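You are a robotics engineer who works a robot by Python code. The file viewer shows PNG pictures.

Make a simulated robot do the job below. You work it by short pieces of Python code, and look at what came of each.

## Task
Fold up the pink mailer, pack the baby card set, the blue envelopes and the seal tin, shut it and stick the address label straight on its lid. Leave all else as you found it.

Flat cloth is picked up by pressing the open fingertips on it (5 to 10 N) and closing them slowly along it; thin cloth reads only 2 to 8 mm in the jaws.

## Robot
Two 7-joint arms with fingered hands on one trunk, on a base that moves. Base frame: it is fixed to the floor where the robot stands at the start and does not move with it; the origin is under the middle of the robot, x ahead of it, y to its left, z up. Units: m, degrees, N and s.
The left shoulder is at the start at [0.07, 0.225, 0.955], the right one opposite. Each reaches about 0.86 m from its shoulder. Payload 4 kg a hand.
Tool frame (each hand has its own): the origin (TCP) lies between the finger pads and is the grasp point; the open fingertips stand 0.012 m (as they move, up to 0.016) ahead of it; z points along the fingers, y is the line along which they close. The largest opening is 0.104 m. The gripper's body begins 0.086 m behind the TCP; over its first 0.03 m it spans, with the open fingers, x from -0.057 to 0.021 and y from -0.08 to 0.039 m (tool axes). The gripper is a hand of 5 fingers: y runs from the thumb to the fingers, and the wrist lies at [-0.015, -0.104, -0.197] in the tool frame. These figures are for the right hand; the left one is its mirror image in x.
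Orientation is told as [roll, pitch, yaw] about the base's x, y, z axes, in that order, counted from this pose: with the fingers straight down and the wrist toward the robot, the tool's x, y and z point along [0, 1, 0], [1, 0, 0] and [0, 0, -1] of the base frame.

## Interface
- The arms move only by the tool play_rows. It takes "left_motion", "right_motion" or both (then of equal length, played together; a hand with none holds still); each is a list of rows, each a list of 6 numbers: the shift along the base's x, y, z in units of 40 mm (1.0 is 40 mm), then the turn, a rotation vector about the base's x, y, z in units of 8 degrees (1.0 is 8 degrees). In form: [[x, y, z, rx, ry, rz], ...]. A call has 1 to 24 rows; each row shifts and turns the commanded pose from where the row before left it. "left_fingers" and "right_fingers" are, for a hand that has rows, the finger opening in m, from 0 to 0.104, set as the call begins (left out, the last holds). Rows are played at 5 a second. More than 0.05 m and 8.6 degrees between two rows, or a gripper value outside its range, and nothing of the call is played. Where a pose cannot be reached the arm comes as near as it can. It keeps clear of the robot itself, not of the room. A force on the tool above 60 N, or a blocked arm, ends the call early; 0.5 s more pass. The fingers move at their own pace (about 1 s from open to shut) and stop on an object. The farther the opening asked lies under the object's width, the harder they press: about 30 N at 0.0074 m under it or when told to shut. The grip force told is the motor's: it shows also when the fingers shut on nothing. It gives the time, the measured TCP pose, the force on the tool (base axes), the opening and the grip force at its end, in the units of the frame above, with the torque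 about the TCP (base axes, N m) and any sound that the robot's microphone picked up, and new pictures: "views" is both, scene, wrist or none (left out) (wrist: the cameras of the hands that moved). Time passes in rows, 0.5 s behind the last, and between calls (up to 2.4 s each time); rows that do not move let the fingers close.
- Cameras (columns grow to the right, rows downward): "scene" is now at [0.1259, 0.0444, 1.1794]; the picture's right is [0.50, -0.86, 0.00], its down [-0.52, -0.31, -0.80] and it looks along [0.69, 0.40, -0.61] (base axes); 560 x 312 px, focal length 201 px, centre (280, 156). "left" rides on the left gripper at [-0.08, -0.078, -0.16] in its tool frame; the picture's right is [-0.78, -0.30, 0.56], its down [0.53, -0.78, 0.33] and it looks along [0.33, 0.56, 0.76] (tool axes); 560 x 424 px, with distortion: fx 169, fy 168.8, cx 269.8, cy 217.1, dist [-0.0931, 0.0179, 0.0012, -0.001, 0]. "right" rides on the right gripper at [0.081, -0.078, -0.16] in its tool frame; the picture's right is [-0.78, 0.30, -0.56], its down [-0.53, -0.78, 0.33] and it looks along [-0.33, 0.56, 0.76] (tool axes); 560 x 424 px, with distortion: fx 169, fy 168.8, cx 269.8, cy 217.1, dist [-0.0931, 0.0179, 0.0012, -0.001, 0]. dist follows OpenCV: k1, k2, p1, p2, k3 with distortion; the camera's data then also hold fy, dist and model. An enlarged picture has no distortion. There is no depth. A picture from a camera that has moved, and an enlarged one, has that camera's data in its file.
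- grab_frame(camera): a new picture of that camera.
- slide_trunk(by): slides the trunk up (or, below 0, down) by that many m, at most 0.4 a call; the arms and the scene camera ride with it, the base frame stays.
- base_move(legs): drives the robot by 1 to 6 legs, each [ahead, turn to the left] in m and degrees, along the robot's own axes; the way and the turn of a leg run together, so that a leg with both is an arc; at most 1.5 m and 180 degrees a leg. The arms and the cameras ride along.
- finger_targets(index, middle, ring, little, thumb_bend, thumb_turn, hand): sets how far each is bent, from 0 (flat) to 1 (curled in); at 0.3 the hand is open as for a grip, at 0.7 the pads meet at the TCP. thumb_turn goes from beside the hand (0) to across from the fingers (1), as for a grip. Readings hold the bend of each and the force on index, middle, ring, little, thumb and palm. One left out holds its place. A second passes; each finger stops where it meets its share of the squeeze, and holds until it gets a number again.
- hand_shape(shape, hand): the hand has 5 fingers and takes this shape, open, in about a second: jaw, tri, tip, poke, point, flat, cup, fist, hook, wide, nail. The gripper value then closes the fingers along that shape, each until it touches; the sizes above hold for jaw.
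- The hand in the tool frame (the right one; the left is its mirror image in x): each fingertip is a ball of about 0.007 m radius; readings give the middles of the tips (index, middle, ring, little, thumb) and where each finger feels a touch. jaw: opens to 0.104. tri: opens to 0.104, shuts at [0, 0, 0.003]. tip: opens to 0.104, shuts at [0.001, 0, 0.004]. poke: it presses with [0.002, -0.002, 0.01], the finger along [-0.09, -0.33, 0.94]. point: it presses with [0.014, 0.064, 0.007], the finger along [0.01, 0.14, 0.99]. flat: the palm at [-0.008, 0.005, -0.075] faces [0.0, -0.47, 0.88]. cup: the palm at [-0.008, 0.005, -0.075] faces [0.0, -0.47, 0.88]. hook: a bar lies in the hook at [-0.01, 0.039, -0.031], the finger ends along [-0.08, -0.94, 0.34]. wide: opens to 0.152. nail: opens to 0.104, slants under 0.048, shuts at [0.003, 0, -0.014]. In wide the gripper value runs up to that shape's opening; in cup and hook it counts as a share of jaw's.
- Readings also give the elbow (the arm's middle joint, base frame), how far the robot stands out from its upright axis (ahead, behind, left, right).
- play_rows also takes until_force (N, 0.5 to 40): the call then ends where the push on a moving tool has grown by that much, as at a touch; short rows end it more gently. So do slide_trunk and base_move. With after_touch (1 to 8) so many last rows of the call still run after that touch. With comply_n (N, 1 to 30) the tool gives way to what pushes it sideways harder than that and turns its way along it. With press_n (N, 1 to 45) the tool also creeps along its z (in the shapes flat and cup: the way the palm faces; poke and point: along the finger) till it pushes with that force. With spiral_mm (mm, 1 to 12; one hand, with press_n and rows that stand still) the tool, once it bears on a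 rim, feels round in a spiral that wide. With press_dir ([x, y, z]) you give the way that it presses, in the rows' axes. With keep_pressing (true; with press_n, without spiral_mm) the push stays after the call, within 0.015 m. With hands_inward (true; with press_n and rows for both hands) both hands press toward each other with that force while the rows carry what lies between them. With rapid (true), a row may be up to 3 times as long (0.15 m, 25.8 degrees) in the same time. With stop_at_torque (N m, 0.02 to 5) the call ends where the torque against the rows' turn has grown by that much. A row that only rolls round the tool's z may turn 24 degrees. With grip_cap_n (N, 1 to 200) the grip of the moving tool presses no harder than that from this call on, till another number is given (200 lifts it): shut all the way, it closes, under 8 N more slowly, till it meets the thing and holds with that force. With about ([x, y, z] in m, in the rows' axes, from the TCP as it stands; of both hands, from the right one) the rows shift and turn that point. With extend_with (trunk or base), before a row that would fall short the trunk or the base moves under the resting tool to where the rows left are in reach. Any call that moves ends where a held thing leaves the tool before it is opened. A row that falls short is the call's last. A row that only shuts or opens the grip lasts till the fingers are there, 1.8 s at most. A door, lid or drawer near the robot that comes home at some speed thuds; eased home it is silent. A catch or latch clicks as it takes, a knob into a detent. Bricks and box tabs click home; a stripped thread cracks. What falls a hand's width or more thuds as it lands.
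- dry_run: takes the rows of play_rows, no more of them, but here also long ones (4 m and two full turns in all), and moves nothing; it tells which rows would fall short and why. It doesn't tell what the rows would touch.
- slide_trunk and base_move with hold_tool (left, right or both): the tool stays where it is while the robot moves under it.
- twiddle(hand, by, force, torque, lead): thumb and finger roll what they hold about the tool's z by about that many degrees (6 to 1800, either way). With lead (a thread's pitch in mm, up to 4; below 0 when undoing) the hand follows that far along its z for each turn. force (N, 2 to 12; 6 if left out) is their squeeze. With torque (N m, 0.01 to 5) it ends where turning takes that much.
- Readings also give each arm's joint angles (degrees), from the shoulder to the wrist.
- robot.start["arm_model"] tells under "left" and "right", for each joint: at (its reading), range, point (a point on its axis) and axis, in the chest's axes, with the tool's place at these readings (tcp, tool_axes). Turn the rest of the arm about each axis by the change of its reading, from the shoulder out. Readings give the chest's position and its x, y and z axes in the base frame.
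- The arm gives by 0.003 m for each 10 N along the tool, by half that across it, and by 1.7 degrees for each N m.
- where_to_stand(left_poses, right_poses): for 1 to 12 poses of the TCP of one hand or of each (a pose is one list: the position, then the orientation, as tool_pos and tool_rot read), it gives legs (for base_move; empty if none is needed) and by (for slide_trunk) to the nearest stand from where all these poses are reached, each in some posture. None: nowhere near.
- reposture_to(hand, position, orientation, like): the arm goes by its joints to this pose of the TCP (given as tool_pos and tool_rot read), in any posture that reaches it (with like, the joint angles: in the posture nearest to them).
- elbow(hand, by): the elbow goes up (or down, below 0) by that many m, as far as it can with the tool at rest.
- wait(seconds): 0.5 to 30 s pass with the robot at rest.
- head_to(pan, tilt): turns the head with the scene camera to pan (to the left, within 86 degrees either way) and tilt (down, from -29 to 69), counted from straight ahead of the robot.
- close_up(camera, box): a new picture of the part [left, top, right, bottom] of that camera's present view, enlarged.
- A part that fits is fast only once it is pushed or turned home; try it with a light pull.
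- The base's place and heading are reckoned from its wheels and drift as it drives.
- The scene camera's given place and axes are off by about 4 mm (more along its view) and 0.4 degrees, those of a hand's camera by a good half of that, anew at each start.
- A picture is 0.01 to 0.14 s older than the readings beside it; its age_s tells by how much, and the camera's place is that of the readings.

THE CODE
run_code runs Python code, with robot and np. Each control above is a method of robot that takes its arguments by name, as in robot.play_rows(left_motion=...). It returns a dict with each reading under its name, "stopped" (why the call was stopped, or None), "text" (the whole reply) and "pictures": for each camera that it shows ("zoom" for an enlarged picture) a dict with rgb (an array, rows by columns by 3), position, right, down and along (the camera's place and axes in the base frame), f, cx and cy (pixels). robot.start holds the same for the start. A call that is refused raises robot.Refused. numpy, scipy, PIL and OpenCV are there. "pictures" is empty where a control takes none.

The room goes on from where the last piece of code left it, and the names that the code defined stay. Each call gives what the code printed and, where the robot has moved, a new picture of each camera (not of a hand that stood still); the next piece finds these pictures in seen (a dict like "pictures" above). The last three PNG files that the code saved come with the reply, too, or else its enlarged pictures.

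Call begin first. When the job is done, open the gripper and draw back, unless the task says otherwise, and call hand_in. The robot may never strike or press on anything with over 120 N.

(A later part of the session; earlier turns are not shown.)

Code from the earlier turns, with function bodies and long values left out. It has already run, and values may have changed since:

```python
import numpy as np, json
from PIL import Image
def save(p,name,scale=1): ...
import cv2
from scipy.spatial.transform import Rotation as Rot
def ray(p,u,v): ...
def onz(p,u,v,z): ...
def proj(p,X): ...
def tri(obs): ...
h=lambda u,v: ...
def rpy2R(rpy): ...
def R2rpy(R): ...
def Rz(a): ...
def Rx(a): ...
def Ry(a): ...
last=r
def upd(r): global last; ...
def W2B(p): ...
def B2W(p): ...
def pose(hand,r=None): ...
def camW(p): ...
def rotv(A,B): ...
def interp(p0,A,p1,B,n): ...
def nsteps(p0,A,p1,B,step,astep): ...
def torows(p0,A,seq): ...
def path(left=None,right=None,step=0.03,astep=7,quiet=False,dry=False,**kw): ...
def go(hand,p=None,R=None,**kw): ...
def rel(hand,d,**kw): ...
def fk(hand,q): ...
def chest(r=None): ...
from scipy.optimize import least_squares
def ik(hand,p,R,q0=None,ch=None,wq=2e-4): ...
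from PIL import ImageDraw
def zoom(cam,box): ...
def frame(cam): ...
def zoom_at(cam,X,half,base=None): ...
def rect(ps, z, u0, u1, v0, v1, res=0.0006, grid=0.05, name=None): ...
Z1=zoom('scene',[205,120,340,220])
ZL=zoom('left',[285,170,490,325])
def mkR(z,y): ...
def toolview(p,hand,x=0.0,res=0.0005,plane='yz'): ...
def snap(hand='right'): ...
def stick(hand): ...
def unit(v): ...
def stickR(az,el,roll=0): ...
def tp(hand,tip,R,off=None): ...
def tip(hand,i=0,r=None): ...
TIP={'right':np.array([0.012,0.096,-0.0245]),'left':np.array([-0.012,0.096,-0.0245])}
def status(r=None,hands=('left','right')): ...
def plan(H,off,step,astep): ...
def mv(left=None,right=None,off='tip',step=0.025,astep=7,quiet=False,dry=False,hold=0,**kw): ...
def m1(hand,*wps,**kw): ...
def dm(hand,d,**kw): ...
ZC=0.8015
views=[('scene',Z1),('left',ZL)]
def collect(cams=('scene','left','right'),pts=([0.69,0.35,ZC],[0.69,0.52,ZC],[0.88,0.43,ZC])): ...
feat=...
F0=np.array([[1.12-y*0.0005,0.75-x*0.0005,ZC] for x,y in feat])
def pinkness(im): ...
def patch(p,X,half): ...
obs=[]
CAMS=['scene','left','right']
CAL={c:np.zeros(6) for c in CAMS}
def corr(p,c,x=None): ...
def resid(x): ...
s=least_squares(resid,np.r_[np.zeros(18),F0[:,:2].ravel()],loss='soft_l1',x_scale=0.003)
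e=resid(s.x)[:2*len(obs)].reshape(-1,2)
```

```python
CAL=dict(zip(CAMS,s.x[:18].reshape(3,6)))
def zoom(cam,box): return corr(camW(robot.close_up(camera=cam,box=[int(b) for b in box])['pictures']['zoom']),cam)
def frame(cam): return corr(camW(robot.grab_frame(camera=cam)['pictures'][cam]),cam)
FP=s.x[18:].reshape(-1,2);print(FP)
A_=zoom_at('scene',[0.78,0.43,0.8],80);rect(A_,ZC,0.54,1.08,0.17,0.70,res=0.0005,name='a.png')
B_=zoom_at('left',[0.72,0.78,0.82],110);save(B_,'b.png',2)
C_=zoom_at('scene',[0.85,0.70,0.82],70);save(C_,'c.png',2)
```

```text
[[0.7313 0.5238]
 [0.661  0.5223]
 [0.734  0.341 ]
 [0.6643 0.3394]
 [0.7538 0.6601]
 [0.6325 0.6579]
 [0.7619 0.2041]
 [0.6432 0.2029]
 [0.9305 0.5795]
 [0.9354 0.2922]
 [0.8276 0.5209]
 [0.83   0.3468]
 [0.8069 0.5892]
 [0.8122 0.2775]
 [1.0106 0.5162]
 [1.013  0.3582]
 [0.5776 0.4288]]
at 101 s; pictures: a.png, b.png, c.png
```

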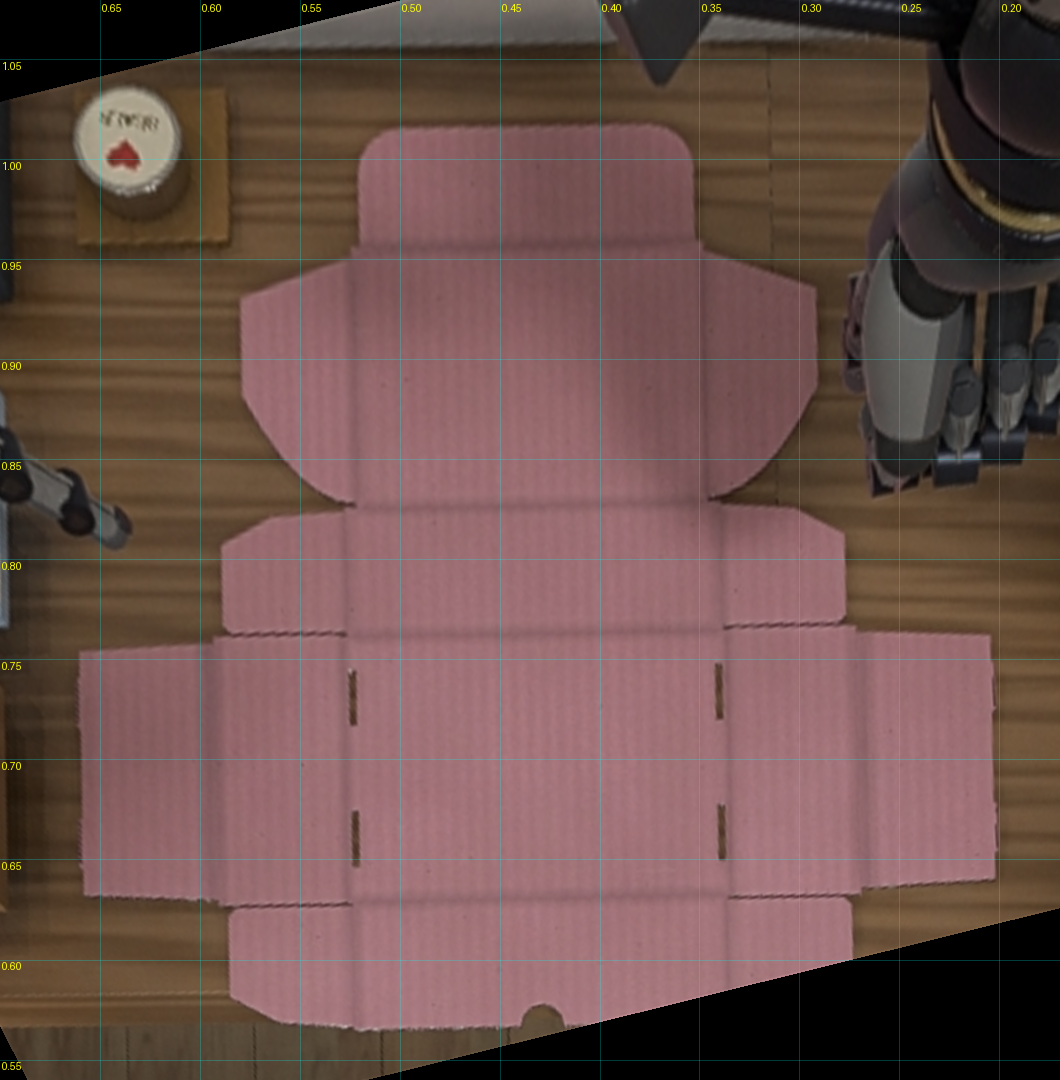

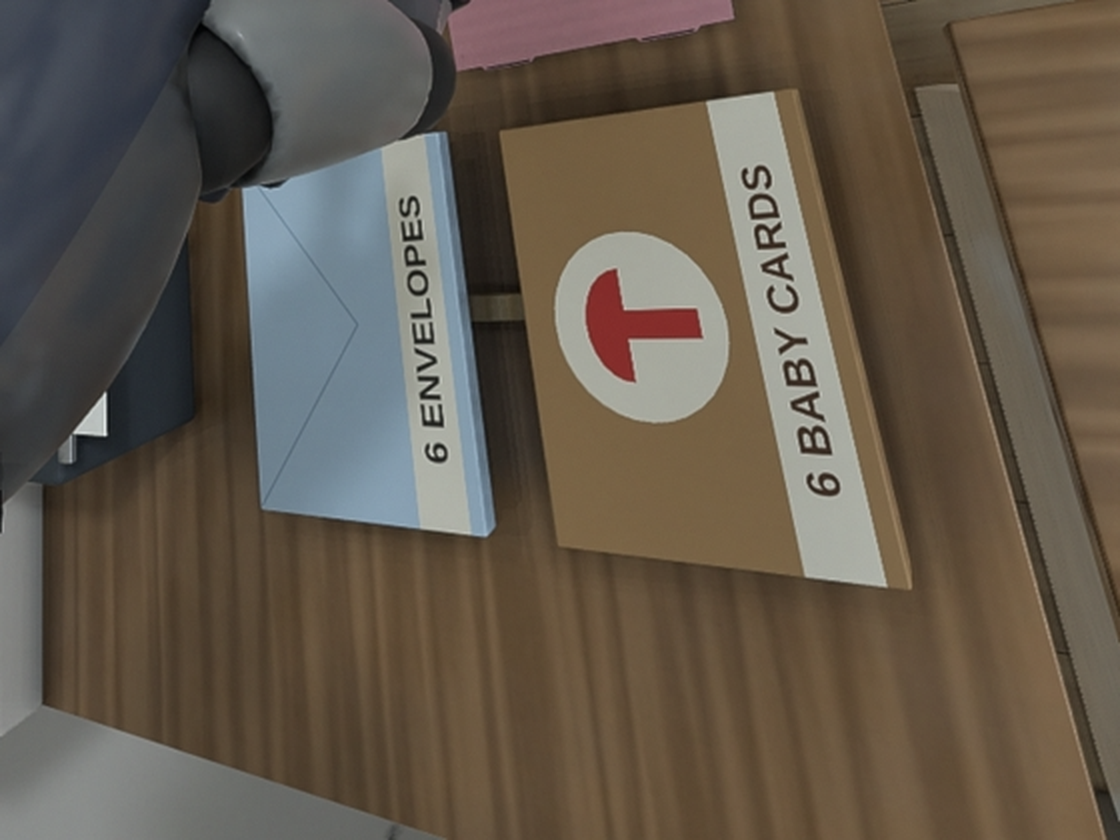

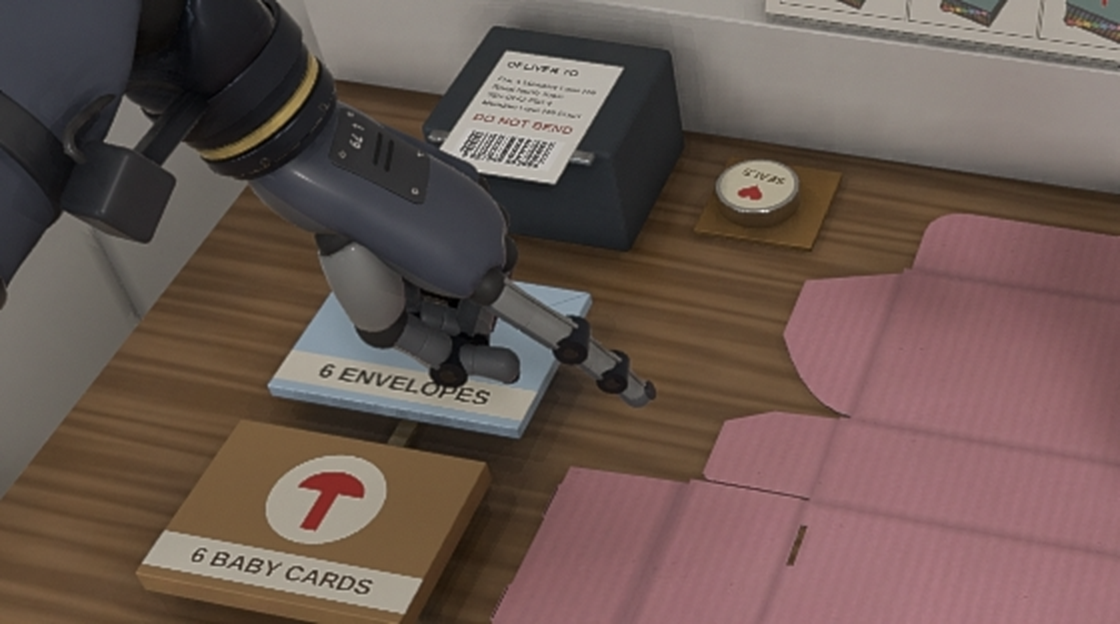

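```python
BX=[0.6977,0.4316,0.9]
def bw(x,y,z=0): return np.array([BX[0],BX[1],ZC])+Rz(BX[2])@np.array([x,y,z],float)
def wb(p): return Rz(BX[2]).T@(np.array(p)-[BX[0],BX[1],ZC])
ANG=dict(front=0,back=0,lid=0,tuck=0,dustL=0,dustR=0,eFL=0,eFR=0,eBL=0,eBR=0,sideL=0,sideR=0,spL=0,spR=0,inL=0,inR=0)
def hinge(p,ax,a):
    T=np.eye(4);R=Rot.from_rotvec(np.array(ax,float)*a,degrees=True).as_matrix();T[:3,:3]=R;T[:3,3]=np.array(p)-R@np.array(p);return T
def model(A=None,B=None):
    A={**ANG,**(A or {})};B=B or BX;T0=np.eye(4);T0[:3,:3]=Rz(B[2]);T0[:3,3]=[B[0],B[1],ZC];out={};Ts={}
    def add(n,T,pts):
        P=np.array([[x,y,0,1] for x,y in pts]);out[n]=(P@T.T)[:,:3];Ts[n]=T
    add('base',T0,[(-.066,-.0945),(.066,-.0945),(.066,.0945),(-.066,.0945)])
    Tf=T0@hinge([-.066,0,0],[0,1,0],A['front']);add('front',Tf,[(-.066,-.093),(-.13,-.093),(-.13,.093),(-.066,.093)])
    Tb=T0@hinge([.066,0,0],[0,-1,0],A['back']);add('back',Tb,[(.066,-.093),(.131,-.093),(.131,.093),(.066,.093)])
    Tl=Tb@hinge([.131,0,0],[0,-1,0],A['lid']);add('lid',Tl,[(.131,-.088),(.26,-.088),(.26,.088),(.131,.088)])
    add('tuck',Tl@hinge([.26,0,0],[0,-1,0],A['tuck']),[(.26,-.083),(.302,-.083),(.314,-.078),(.319,-.066),(.319,.066),(.314,.078),(.302,.083),(.26,.083)])
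    for s,n in ((1,'L'),(-1,'R')):
        add('eF'+n,Tf@hinge([0,s*.093,0],[s,0,0],A['eF'+n]),[(-.068,s*.093),(-.068,s*.156),(-.113,s*.156),(-.126,s*.132),(-.129,s*.093)])
        add('eB'+n,Tb@hinge([0,s*.093,0],[s,0,0],A['eB'+n]),[(.068,s*.093),(.068,s*.156),(.112,s*.156),(.125,s*.132),(.128,s*.093)])
        add('dust'+n,Tl@hinge([0,s*.088,0],[s,0,0],A['dust'+n]),[(.132,s*.088),(.139,s*.105),(.157,s*.124),(.187,s*.144),(.235,s*.144),(.254,s*.088)])
        T1=T0@hinge([0,s*.0945,0],[s,0,0],A['side'+n]);add('side'+n,T1,[(-.066,s*.0945),(-.066,s*.159),(.066,s*.159),(.066,s*.0945)])
        T2=T1@hinge([0,s*.159,0],[s,0,0],A['sp'+n])
        T3=T2@hinge([0,s*.165,0],[s,0,0],A['in'+n]);add('in'+n,T3,[(-.064,s*.165),(-.060,s*.228),(.060,s*.228),(.064,s*.165)])
        for k,x in enumerate((-.035,.035)): add('slot%s%d'%(n,k),T0,[(x-.014,s*.0915),(x+.014,s*.0915)])
    model.T=Ts
    return out
def overlay(p,name=None,A=None,scale=2,pts=(),only=None):
    im=Image.fromarray(p['rgb']).resize((p['rgb'].shape[1]*scale,p['rgb'].shape[0]*scale),Image.LANCZOS);d=ImageDraw.Draw(im,'RGBA')
    for n,P in model(A).items():
        if only is not None and n not in only: continue
        uv=(proj(p,P)+0.5)*scale-0.5;d.line([tuple(x) for x in uv]+[tuple(uv[0])],fill=(0,255,120,150),width=1)
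    for X in pts:
        u,v=(proj(p,X)[0]+0.5)*scale-0.5;d.ellipse([u-3,v-3,u+3,v+3],fill=(255,255,0,255))
    if name: im.save(name)
    return im
def look(cam='scene',name='a.png',X=None,rad=0.25,ov=True,**kw):
    b=frame(cam);X=bw(0,0,0.04) if X is None else X
    z=zoom_at(cam,X,max(47,rad/np.linalg.norm(X-b['position'])*b['f']),b)
    if ov: overlay(z,name,**kw)
    else: save(z,name,2)
    return z
def press(hand,n=4,depth=0.03):
    dm(hand,[0,0,-depth],step=0.003,until_force=1.5,quiet=True)
    for i in range(3):
        upd(robot.wait(seconds=0.5));f=B2W(last[hand+'_mean force'])[2]
        if abs(f-n)<1: break
        upd(robot.play_rows(**{hand+'_motion':[[0,0,float(np.clip(-(n-f)*0.0004,-0.003,0.003))/0.04,0,0,0]]}))
    status(None,[hand])
mv(right=[([0.66,0.28,0.95],stickR(10,50)),([0.52,0.33,0.92],stickR(10,45))],left=[(bw(0.02,0.06,0.09),stickR(-80,65)),(bw(0.02,0,0.025),stickR(-80,65))])
press('left',4)
dm('left',[-0.03,0,0],step=0.004)
print(B2W(last['left_elbow']))
z=look()
```

```text
L tcp [0.7128 0.5278 0.8489] tip [0.7169 0.4312 0.8247] F [-0.2 -0.3  0.1] w 0.0455 g 0.0 ff [0.0, 0.0, 0.1, 0.0, 0.0, 0.1] q [52, 22, -43, 57, 53, -88, -59]
R tcp [0.4233 0.3023 0.9066] tip [0.5181 0.3315 0.9176] F [0.3 0.4 0.4] w 0.0457 g 0.1 ff [0.0, 0.1, 0.0, 0.0, 0.1, 0.1] q [61, 20, -97, 131, 29, -99, 96]
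L tcp [0.7145 0.5277 0.8311] tip [0.7208 0.4309 0.8088] F [-0.7 -0.3  0.4] w 0.0454 g 0.2 ff [0.4, 0.0, 0.0, 0.1, 0.0, 0.0] q [51, 21, -43, 54, 52, -86, -60]
  >> stopped in row 8 (left hand): the force on the tool changed by as much as was asked; the commanded pose now lies on the row's line, as far along as the tool got ["stopped in row 8 (left hand): the force on the tool changed by as much as was asked; the commanded pose now lies on the row's line, as far along as the tool got"]
L tcp [0.7141 0.5292 0.8302] tip [0.7189 0.434  0.8066] F [-0.2 -0.3  3.2] w 0.045 g 1.8 ff [3.1, 0.1, 0.0, 0.0, 0.1, 0.0] q [51, 21, -43, 54, 53, -85, -61]
L tcp [0.6842 0.5291 0.8308] tip [0.6871 0.4342 0.8079] F [1.2 2.2 2.7] w 0.0439 g 1.2 ff [2.6, 0.0, 0.1, 0.1, 0.0, 0.0] q [46, 25, -42, 65, 53, -87, -56]
[0.4109 0.6478 1.0542]
at 111 s; pictures: scene, right, left, a.png
```

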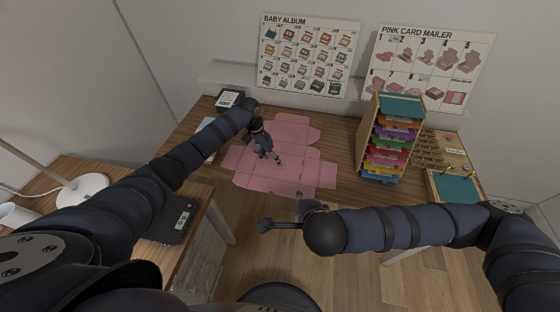

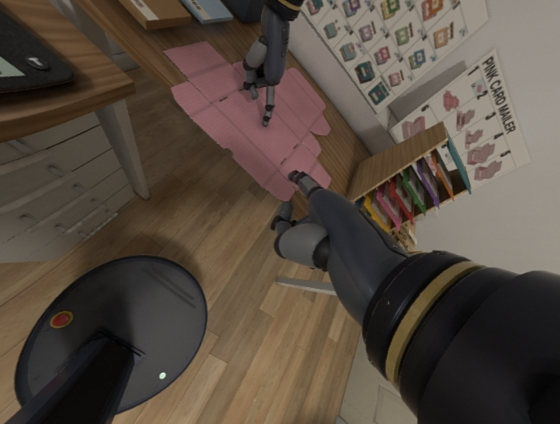

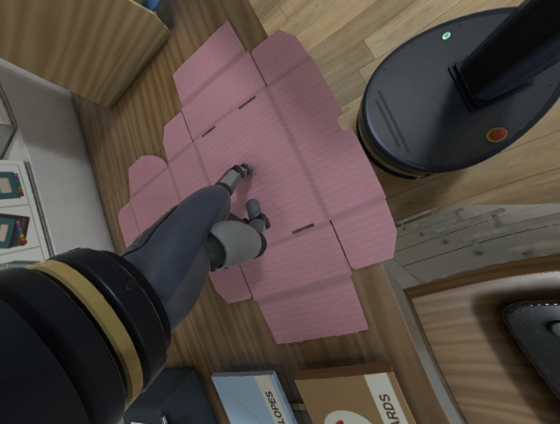

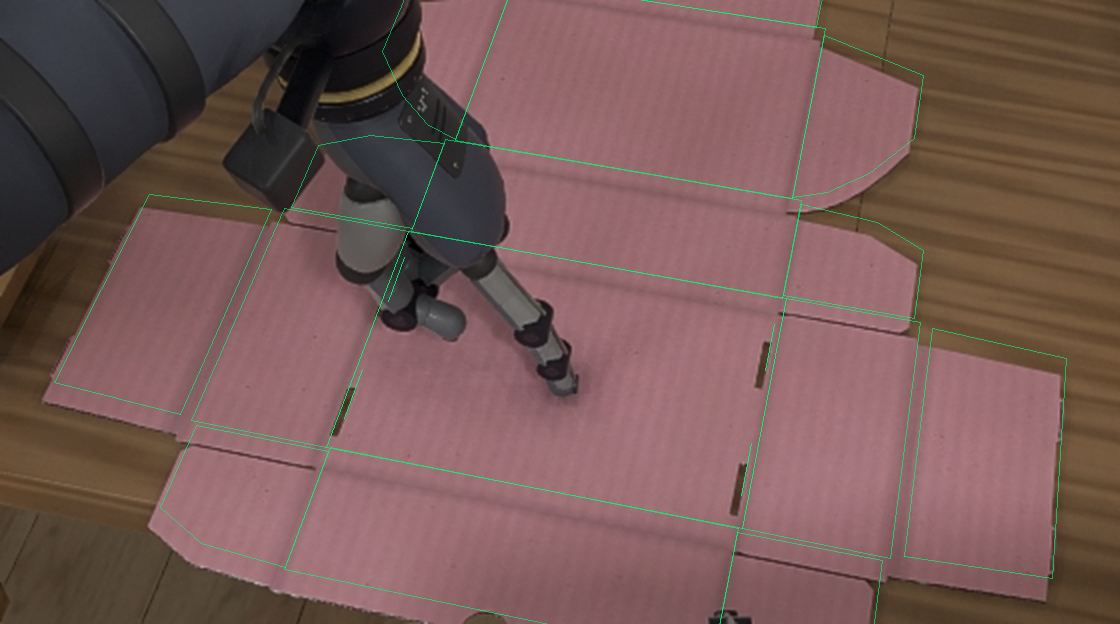

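```python
from scipy.optimize import minimize
def classes(p):
    a=p['rgb'].astype('float32')+1;r,g,b=a[...,0],a[...,1],a[...,2]
    pink=(r/g>1.2)&(b/g>0.93)&(r>45);wood=(b/g<0.85)&(r/g>1.08)&(r>35)
    return pink,wood
def sil(p,A,B):
    im=np.zeros(p['rgb'].shape[:2],'uint8')
    M=model(A,B);names=[n for n in M if not n.startswith('slot')]
    polys=[M[n] for n in names]+[np.array([M['side'+s][1],M['side'+s][2],M['in'+s][3],M['in'+s][0]]) for s in 'LR']
    uv=proj(p,np.vstack(polys));i=0
    for P in polys:
        cv2.fillPoly(im,[np.round(np.clip(uv[i:i+len(P)],-5000,5000)*16).astype('int32')],255,cv2.LINE_8,4);i+=len(P)
    return im>0
def fitsil(ps,keys=('x','y','yaw'),apply=True):
    cl=[classes(p) for p in ps];sc={'x':0.01,'y':0.01,'yaw':3}
    def un(x):
        A={};B=list(BX)
        for k,v in zip(keys,x):
            if k in sc: B[['x','y','yaw'].index(k)]+=v*sc[k]
            else: A[k]=ANG[k]+v*15
        return A,B
    def f(x):
        A,B=un(x);c=0
        for p,(pk,wd) in zip(ps,cl):
            m=sil(p,A,B);c+=(m&wd).sum()+(~m&pk).sum()
        return c
    x=np.zeros(len(keys))
    for sz in (1.0,0.3):
        r=minimize(f,x,method='Nelder-Mead',options=dict(initial_simplex=np.vstack([x,x+np.eye(len(x))*sz]),xatol=0.02,fatol=2,maxfev=150*len(x)));x=r.x
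    A,B=un(x);print('fit',np.round(B,4),{k:round(v,1) for k,v in A.items()},r.fun)
    if apply: BX[:]=B;ANG.update(A)
def fitpts(obs,keys,apply=True,scale=2):
    # obs: (picture, panel, vertex, u, v) with u,v in the doubled picture
    def un(x):
        A={};B=list(BX)
        for k,v in zip(keys,x):
            if k in ('x','y'): B['xy'.index(k)]+=v*0.003
            elif k=='yaw': B[2]+=v
            else: A[k]=ANG[k]+v*3
        return A,B
    def f(x):
        M=model(*un(x));return np.r_[np.concatenate([(proj(p,M[n][i])[0]+0.5)*scale-0.5-[u,v] for p,n,i,u,v in obs]),0.02*x]
    r=least_squares(f,np.zeros(len(keys)));A,B=un(r.x);print('fit',np.round(B,4),{k:round(v,1) for k,v in A.items()},r.fun[:2*len(obs)].round(0))
    if apply: BX[:]=B;ANG.update(A)
fitsil([z])
dm('left',[0,0,0.012],quiet=True)
m1('left',(bw(0.02,0,0.02),stickR(-80,58)),quiet=True)
press('left',7)
dm('left',[-0.02,0,0],step=0.003);upd(robot.wait(seconds=0.5));status(None,['left'])
z=look(ov=False);fitsil([z]);overlay(z,'a.png');print(wb(tip('left')))
```

```text
fit [0.6867 0.4333 0.8146] {} 1114.0
L tcp [0.7022 0.5326 0.8192] tip [0.708  0.4343 0.8082] F [-0.5 -0.6  2.1] w 0.0449 g 0.6 ff [0.8, 0.0, 0.1, 0.0, 0.0, 0.0] q [46, 24, -39, 59, 57, -83, -63]
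  >> stopped in row 7 (left hand): the force on the tool changed by as much as was asked; the commanded pose now lies on the row's line, as far along as the tool got ["stopped in row 7 (left hand): the force on the tool changed by as much as was asked; the commanded pose now lies on the row's line, as far along as the tool got"]
L tcp [0.702  0.5326 0.8138] tip [0.7087 0.4252 0.8097] F [ 0.3 -0.   0.9] w 0.0506 g 1.1 ff [0.8, 0.1, 0.0, 0.0, 0.1, 0.1] q [46, 24, -39, 58, 57, -82, -64]
L tcp [0.6818 0.5332 0.8155] tip [0.6984 0.4251 0.8111] F [-1.   0.1  0.3] w 0.0522 g 0.5 ff [0.1, 0.1, 0.1, 0.1, 0.0, 0.1] q [43, 27, -39, 65, 57, -83, -60]
L tcp [0.6843 0.5312 0.8184] tip [0.6852 0.4327 0.8081] F [ 0.9 -0.8  3.1] w 0.045 g 1.3 ff [2.2, 0.0, 0.0, 0.0, 0.1, 0.1] q [43, 27, -38, 65, 57, -83, -60]
fit [0.6763 0.4302 0.8504] {} 949.0
[0.0089 0.0024 0.0066]
at 121 s; pictures: scene, left, a.png
```

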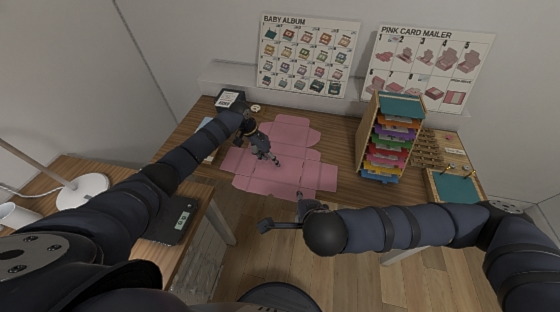

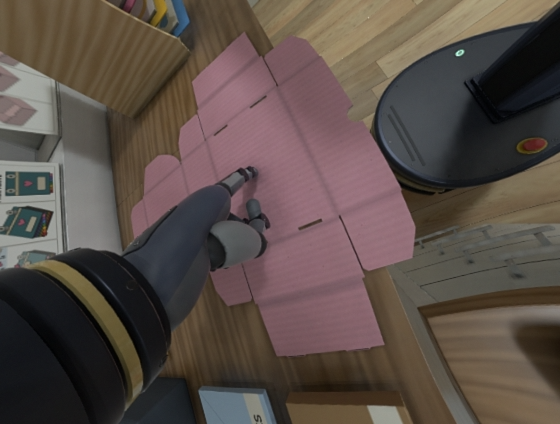

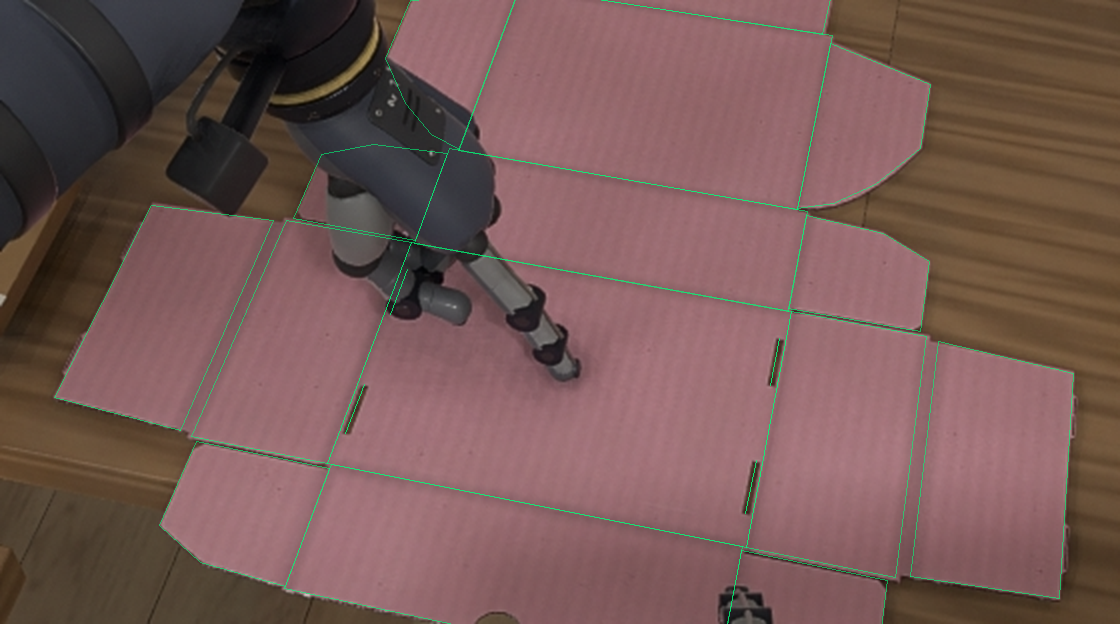

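```python
dm('left',[0,0,0.05],quiet=True)
upd(robot.hand_shape(shape='poke',hand='left'));upd(robot.wait(seconds=1))
print(last['left_fingertips'])
TIP['left']=np.array(last['left_fingertips'][0])
m1('left',(bw(0.015,0,0.06),rpy2R([0,0,-80])),bw(0.015,0,0.016))
press('left',6)
print(last['left_fingertips'][0])
upd(robot.wait(seconds=1));status(None,['left'])
z=look(ov=False);fitsil([z]);overlay(z,'a.png');print(wb(tip('left')))
for az in (0,15,30):
  for el in (30,45):
    q,e,ea=ik('right',*tp('right',bw(-0.11,-0.03,-0.04),stickR(az,el)));print(az,el,q.round(),round(e,4),round(ea,1))
```

```text
[[-0.0022, 0.0008, 0.0026], [0.009, -0.0044, -0.0476], [0.025, -0.0069, -0.0546], [0.0368, -0.009, -0.0617], [-0.0066, -0.0035, -0.0405]]
L tcp [0.6919 0.4314 0.82  ] tip [0.6899 0.4303 0.8174] F [ 0.3 -0.3  0.3] w 0.0 g 0.0 ff [0.0, 0.0, 0.1, 0.1, 0.0, 0.0] q [39, 20, -31, 63, 67, -75, -66]
L tcp [0.6933 0.4316 0.8132] tip [0.6913 0.4304 0.8106] F [-0.1  0.5  0.1] w 0.0 g 0.2 ff [0.6, 0.0, 0.0, 0.0, 0.0, 0.1] q [39, 20, -31, 62, 67, -75, -67]
  >> stopped in row 4 (left hand): the force on the tool changed by as much as was asked; the commanded pose now lies on the row's line, as far along as the tool got ["stopped in row 4 (left hand): the force on the tool changed by as much as was asked; the commanded pose now lies on the row's line, as far along as the tool got"]
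L tcp [0.6942 0.4316 0.8132] tip [0.6932 0.4305 0.8102] F [ 0.5 -0.5  4.9] w 0.0 g 0.0 ff [5.0, 0.0, 0.1, 0.0, 0.0, 0.1] q [39, 19, -31, 62, 67, -74, -67]
[-0.0011, 0.0009, 0.003]
L tcp [0.6942 0.4314 0.8131] tip [0.692  0.4313 0.8104] F [ 1.1 -0.6  5.2] w 0.0 g 0.0 ff [5.2, 0.0, 0.0, 0.1, 0.0, 0.1] q [39, 19, -31, 62, 67, -74, -67]
fit [0.6782 0.4337 0.6633] {} 1306.0
[ 0.0138 -0.0026  0.0089]
0 30 [  42.    1. -108.   86.   -2.  -85.  107.] 0.0 0.0
0 45 [  49.    2. -103.   90.   19.  -83.  100.] 0.0 0.0
15 30 [  44.   10. -108.   93.   -5.  -72.   97.] 0.0 0.0
15 45 [  51.   10. -104.   96.   19.  -73.   87.] 0.0 0.0
30 30 [  47.   18. -107.   96.   -5.  -56.   85.] 0.0 0.0
30 45 [  56.   15. -107.   97.   23.  -61.   74.] 0.0 0.0
at 131 s; pictures: scene, left, a.png
```

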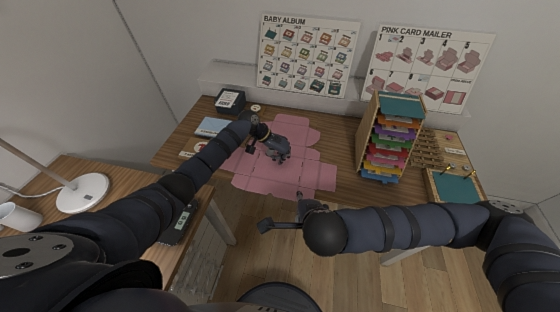

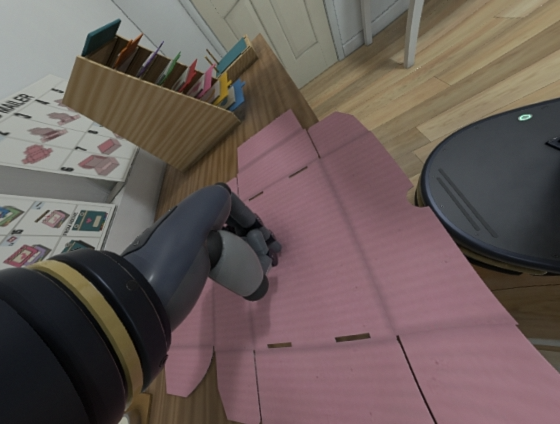

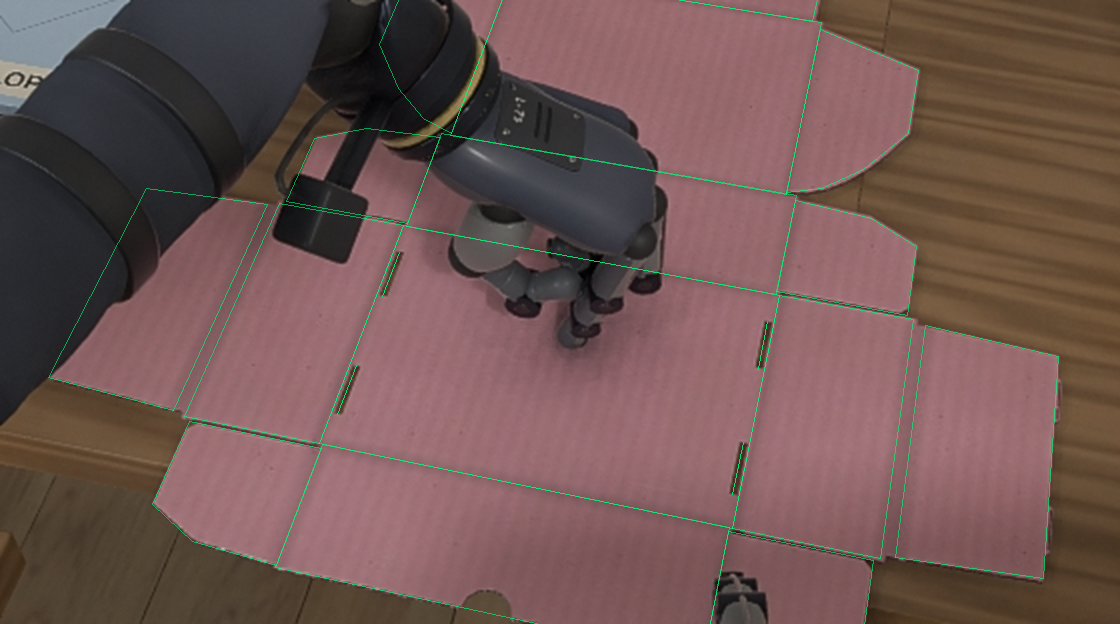

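```python
def arcF(phi,y=-0.03,r=0.045,o=0.009):
    c,s_=np.cos(np.radians(phi)),np.sin(np.radians(phi));return bw(-0.066-r*c-o*s_,y,r*s_-o*c)
Rr=stickR(10,35)
m1('right',(bw(-0.17,-0.05,0.05),Rr),bw(-0.165,-0.03,-0.04),bw(-0.11,-0.03,-0.04))
for ph in ([-10,0,15,30],[45,60],[75,90]):
    m1('right',*[arcF(a) for a in ph],step=0.006,hold=3)
    print(last['right_fingertips'][0])
z=look(A=dict(front=90))
```

```text
R tcp [0.478  0.3731 0.7342] tip [0.5696 0.4019 0.7615] F [ 0.4 -0.1  0.3] w 0.0457 g 0.0 ff [0.0, 0.0, 0.1, 0.1, 0.0, 0.0] q [50, 7, -111, 94, 6, -77, 101]
R tcp [0.4754 0.3752 0.7911] tip [0.5699 0.4039 0.8209] F [-1.   0.3 -1.3] w 0.0472 g 1.0 ff [2.2, 0.0, 0.1, 0.1, 0.1, 0.0] q [54, 8, -108, 103, 10, -84, 100]
[0.012, 0.0989, -0.0265]
R tcp [0.4899 0.3763 0.8069] tip [0.5854 0.399  0.837 ] F [-1.4 -0.  -1.6] w 0.0465 g 1.6 ff [2.8, 0.0, 0.1, 0.0, 0.0, 0.1] q [56, 8, -107, 103, 13, -83, 99]
[0.0059, 0.0988, -0.0272]
R tcp [0.5128 0.3717 0.8193] tip [0.6037 0.4087 0.8491] F [-1.9 -0.9 -1.4] w 0.047 g 0.5 ff [1.4, 0.1, 0.0, 0.0, 0.0, 0.0] q [58, 9, -105, 102, 15, -82, 96]
[0.0209, 0.0968, -0.0266]
at 141 s; pictures: scene, right, a.png
```

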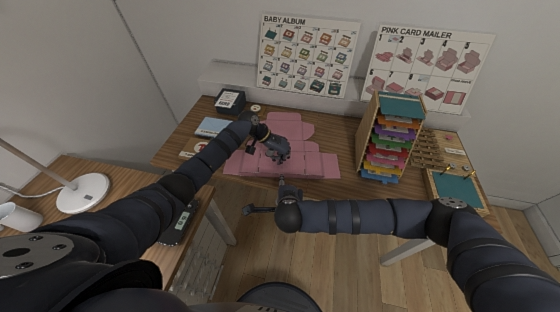

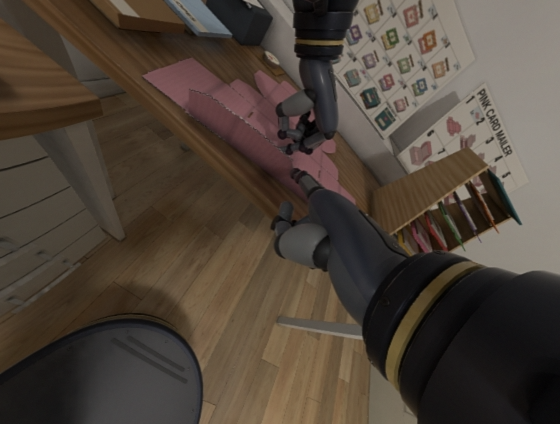

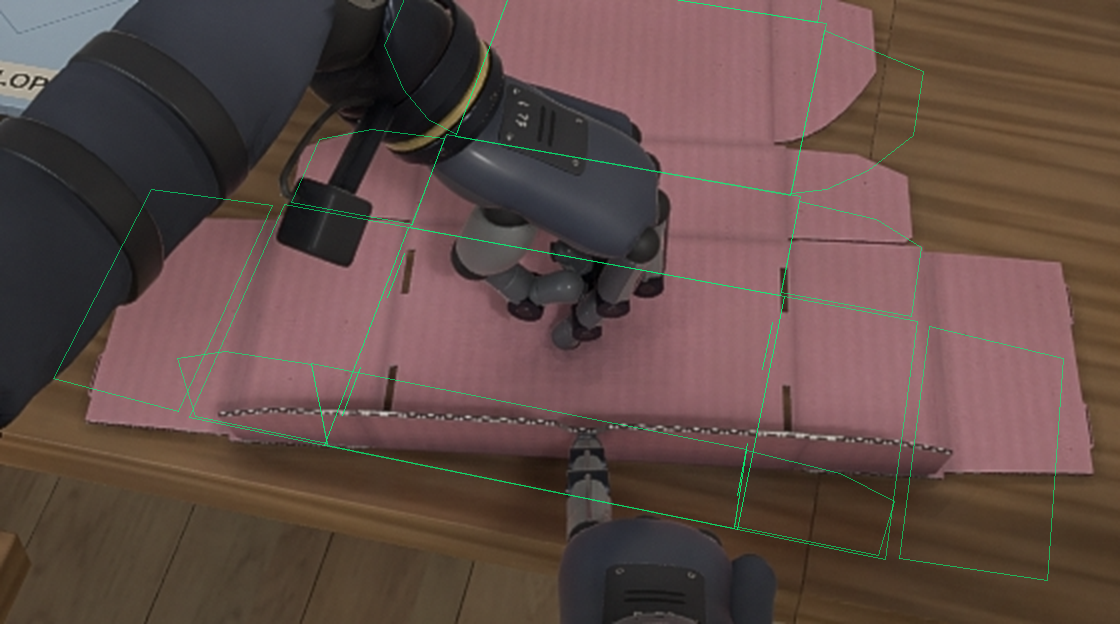

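```python
ANG['front']=75
zr=look('right','b.png',X=bw(-0.05,0,0.03),rad=0.2,ov=False)
fitsil([z,zr],keys=('x','y','yaw','front'))
dm('right',[-0.07,0,-0.01],step=0.008);upd(robot.wait(seconds=1));status()
z=look(ov=False);zr=look('right','b.png',X=bw(-0.05,0,0.03),rad=0.2,ov=False);zl=frame('left')
fitsil([z,zr,zl],keys=('x','y','yaw','front'));overlay(z,'a.png');overlay(zr,'b.png')
```

```text
fit [ 0.7031  0.4264 10.2732] {'front': np.float64(53.0)} 7721.0
R tcp [0.4438 0.3721 0.8102] tip [0.5373 0.4    0.8393] F [-1.2 -0.2  0.8] w 0.0462 g 0.1 ff [0.1, 0.0, 0.0, 0.0, 0.0, 0.0] q [53, 8, -109, 110, 9, -91, 102]
L tcp [0.6931 0.4303 0.8113] tip [0.6878 0.436  0.8111] F [ 0.2 -0.7  2.7] w 0.0 g 0.0 ff [1.5, 0.0, 0.0, 0.0, 0.0, 0.0] q [39, 19, -31, 62, 67, -74, -67]
R tcp [0.4443 0.3719 0.8101] tip [0.5378 0.3997 0.8392] F [0.1 0.3 0. ] w 0.0464 g 0.1 ff [0.1, 0.0, 0.0, 0.0, 0.0, 0.0] q [53, 8, -109, 110, 9, -91, 102]
fit [ 0.7123  0.4289 13.1497] {'front': np.float64(40.3)} 7460.0
at 146 s; pictures: scene, right, a.png, b.png
```

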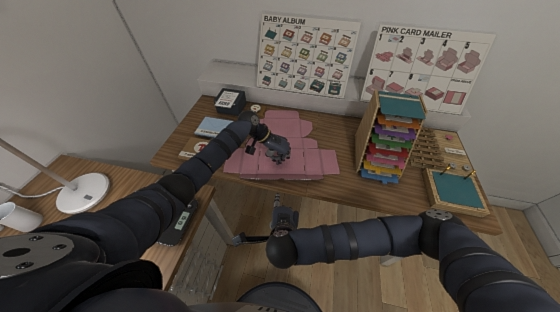

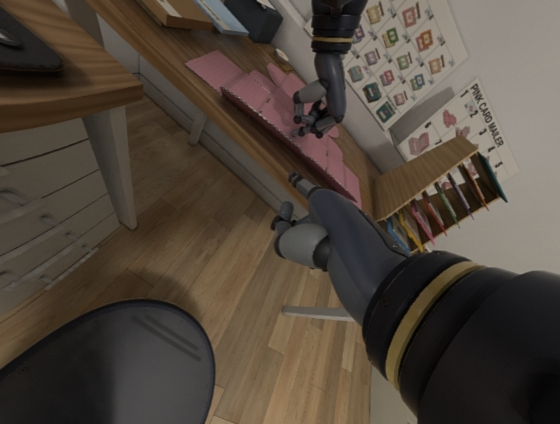

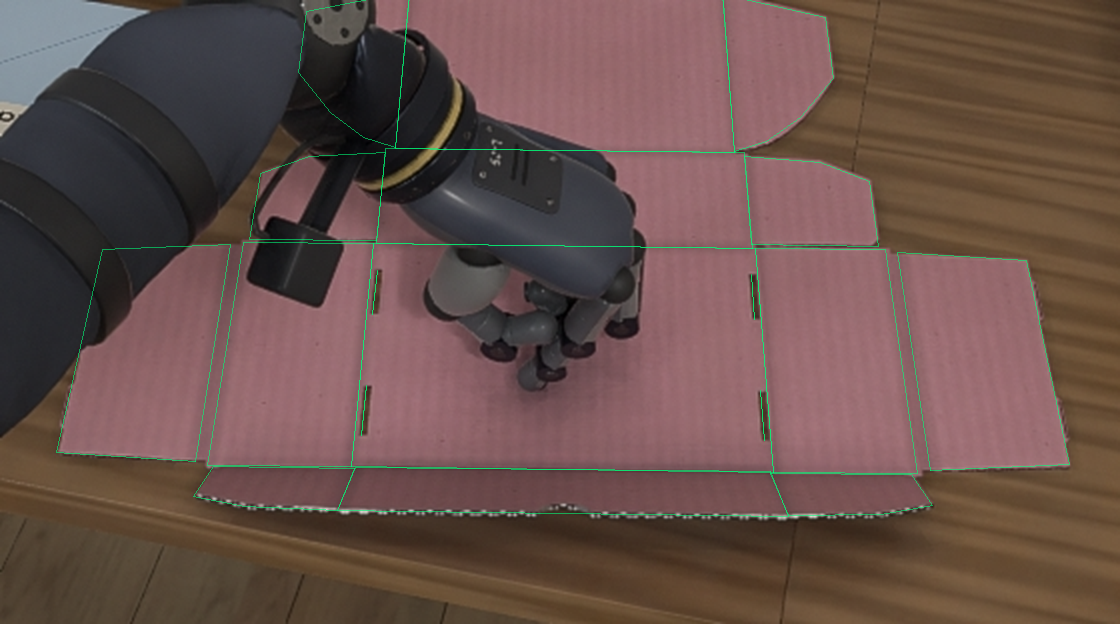

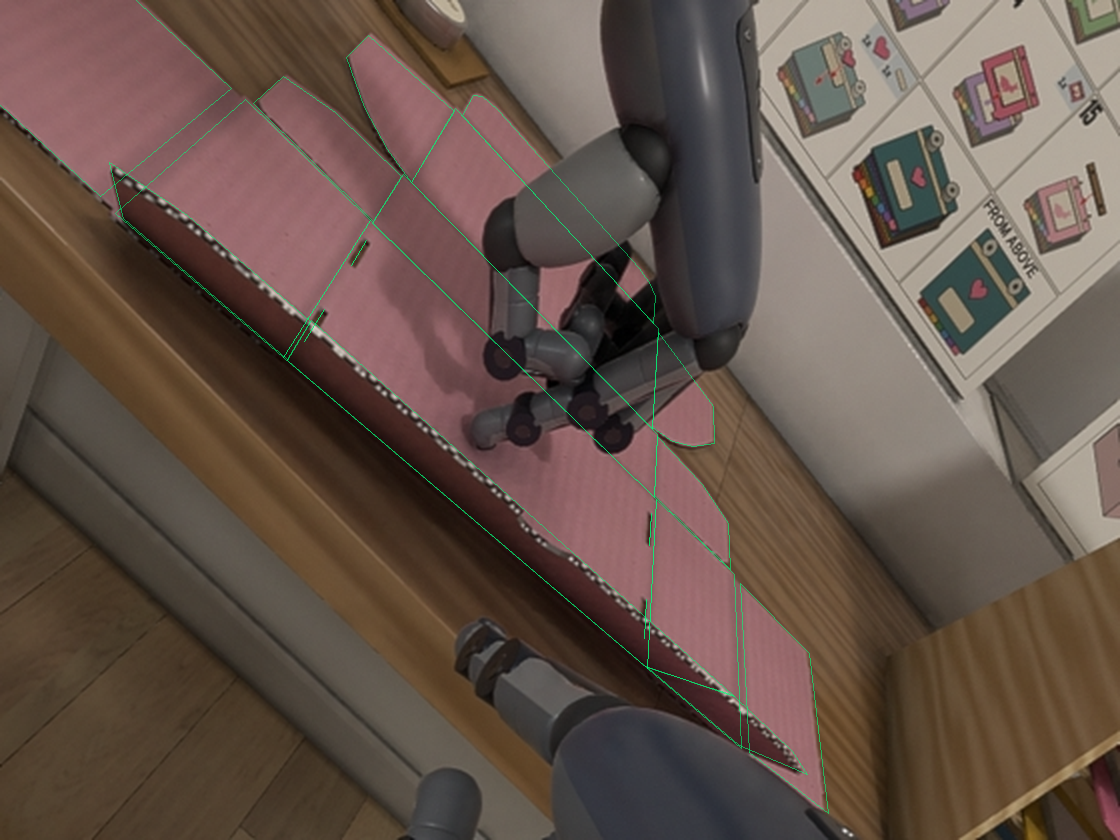

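```python
dm('left',[0,0,0.06],quiet=True)
m1('left',([0.66,0.66,0.96],rpy2R([0,0,-45])),quiet=True)
stick('left');TIP['left']=np.array([-0.012,0.096,-0.0245])
m1('right',([0.54,0.36,0.95],None),quiet=True)
SA=frame('scene');LA=frame('left');RA=frame('right')
save(SA,'a.png',2);save(LA,'b.png',2);save(RA,'c.png',2)
```

```text
left [0.0, 1.0, 1.0, 1.0, 1.0, 0.93] [-0.0115, 0.0963, -0.0242]
at 156 s; pictures: scene, right, left, a.png, b.png, c.png
```

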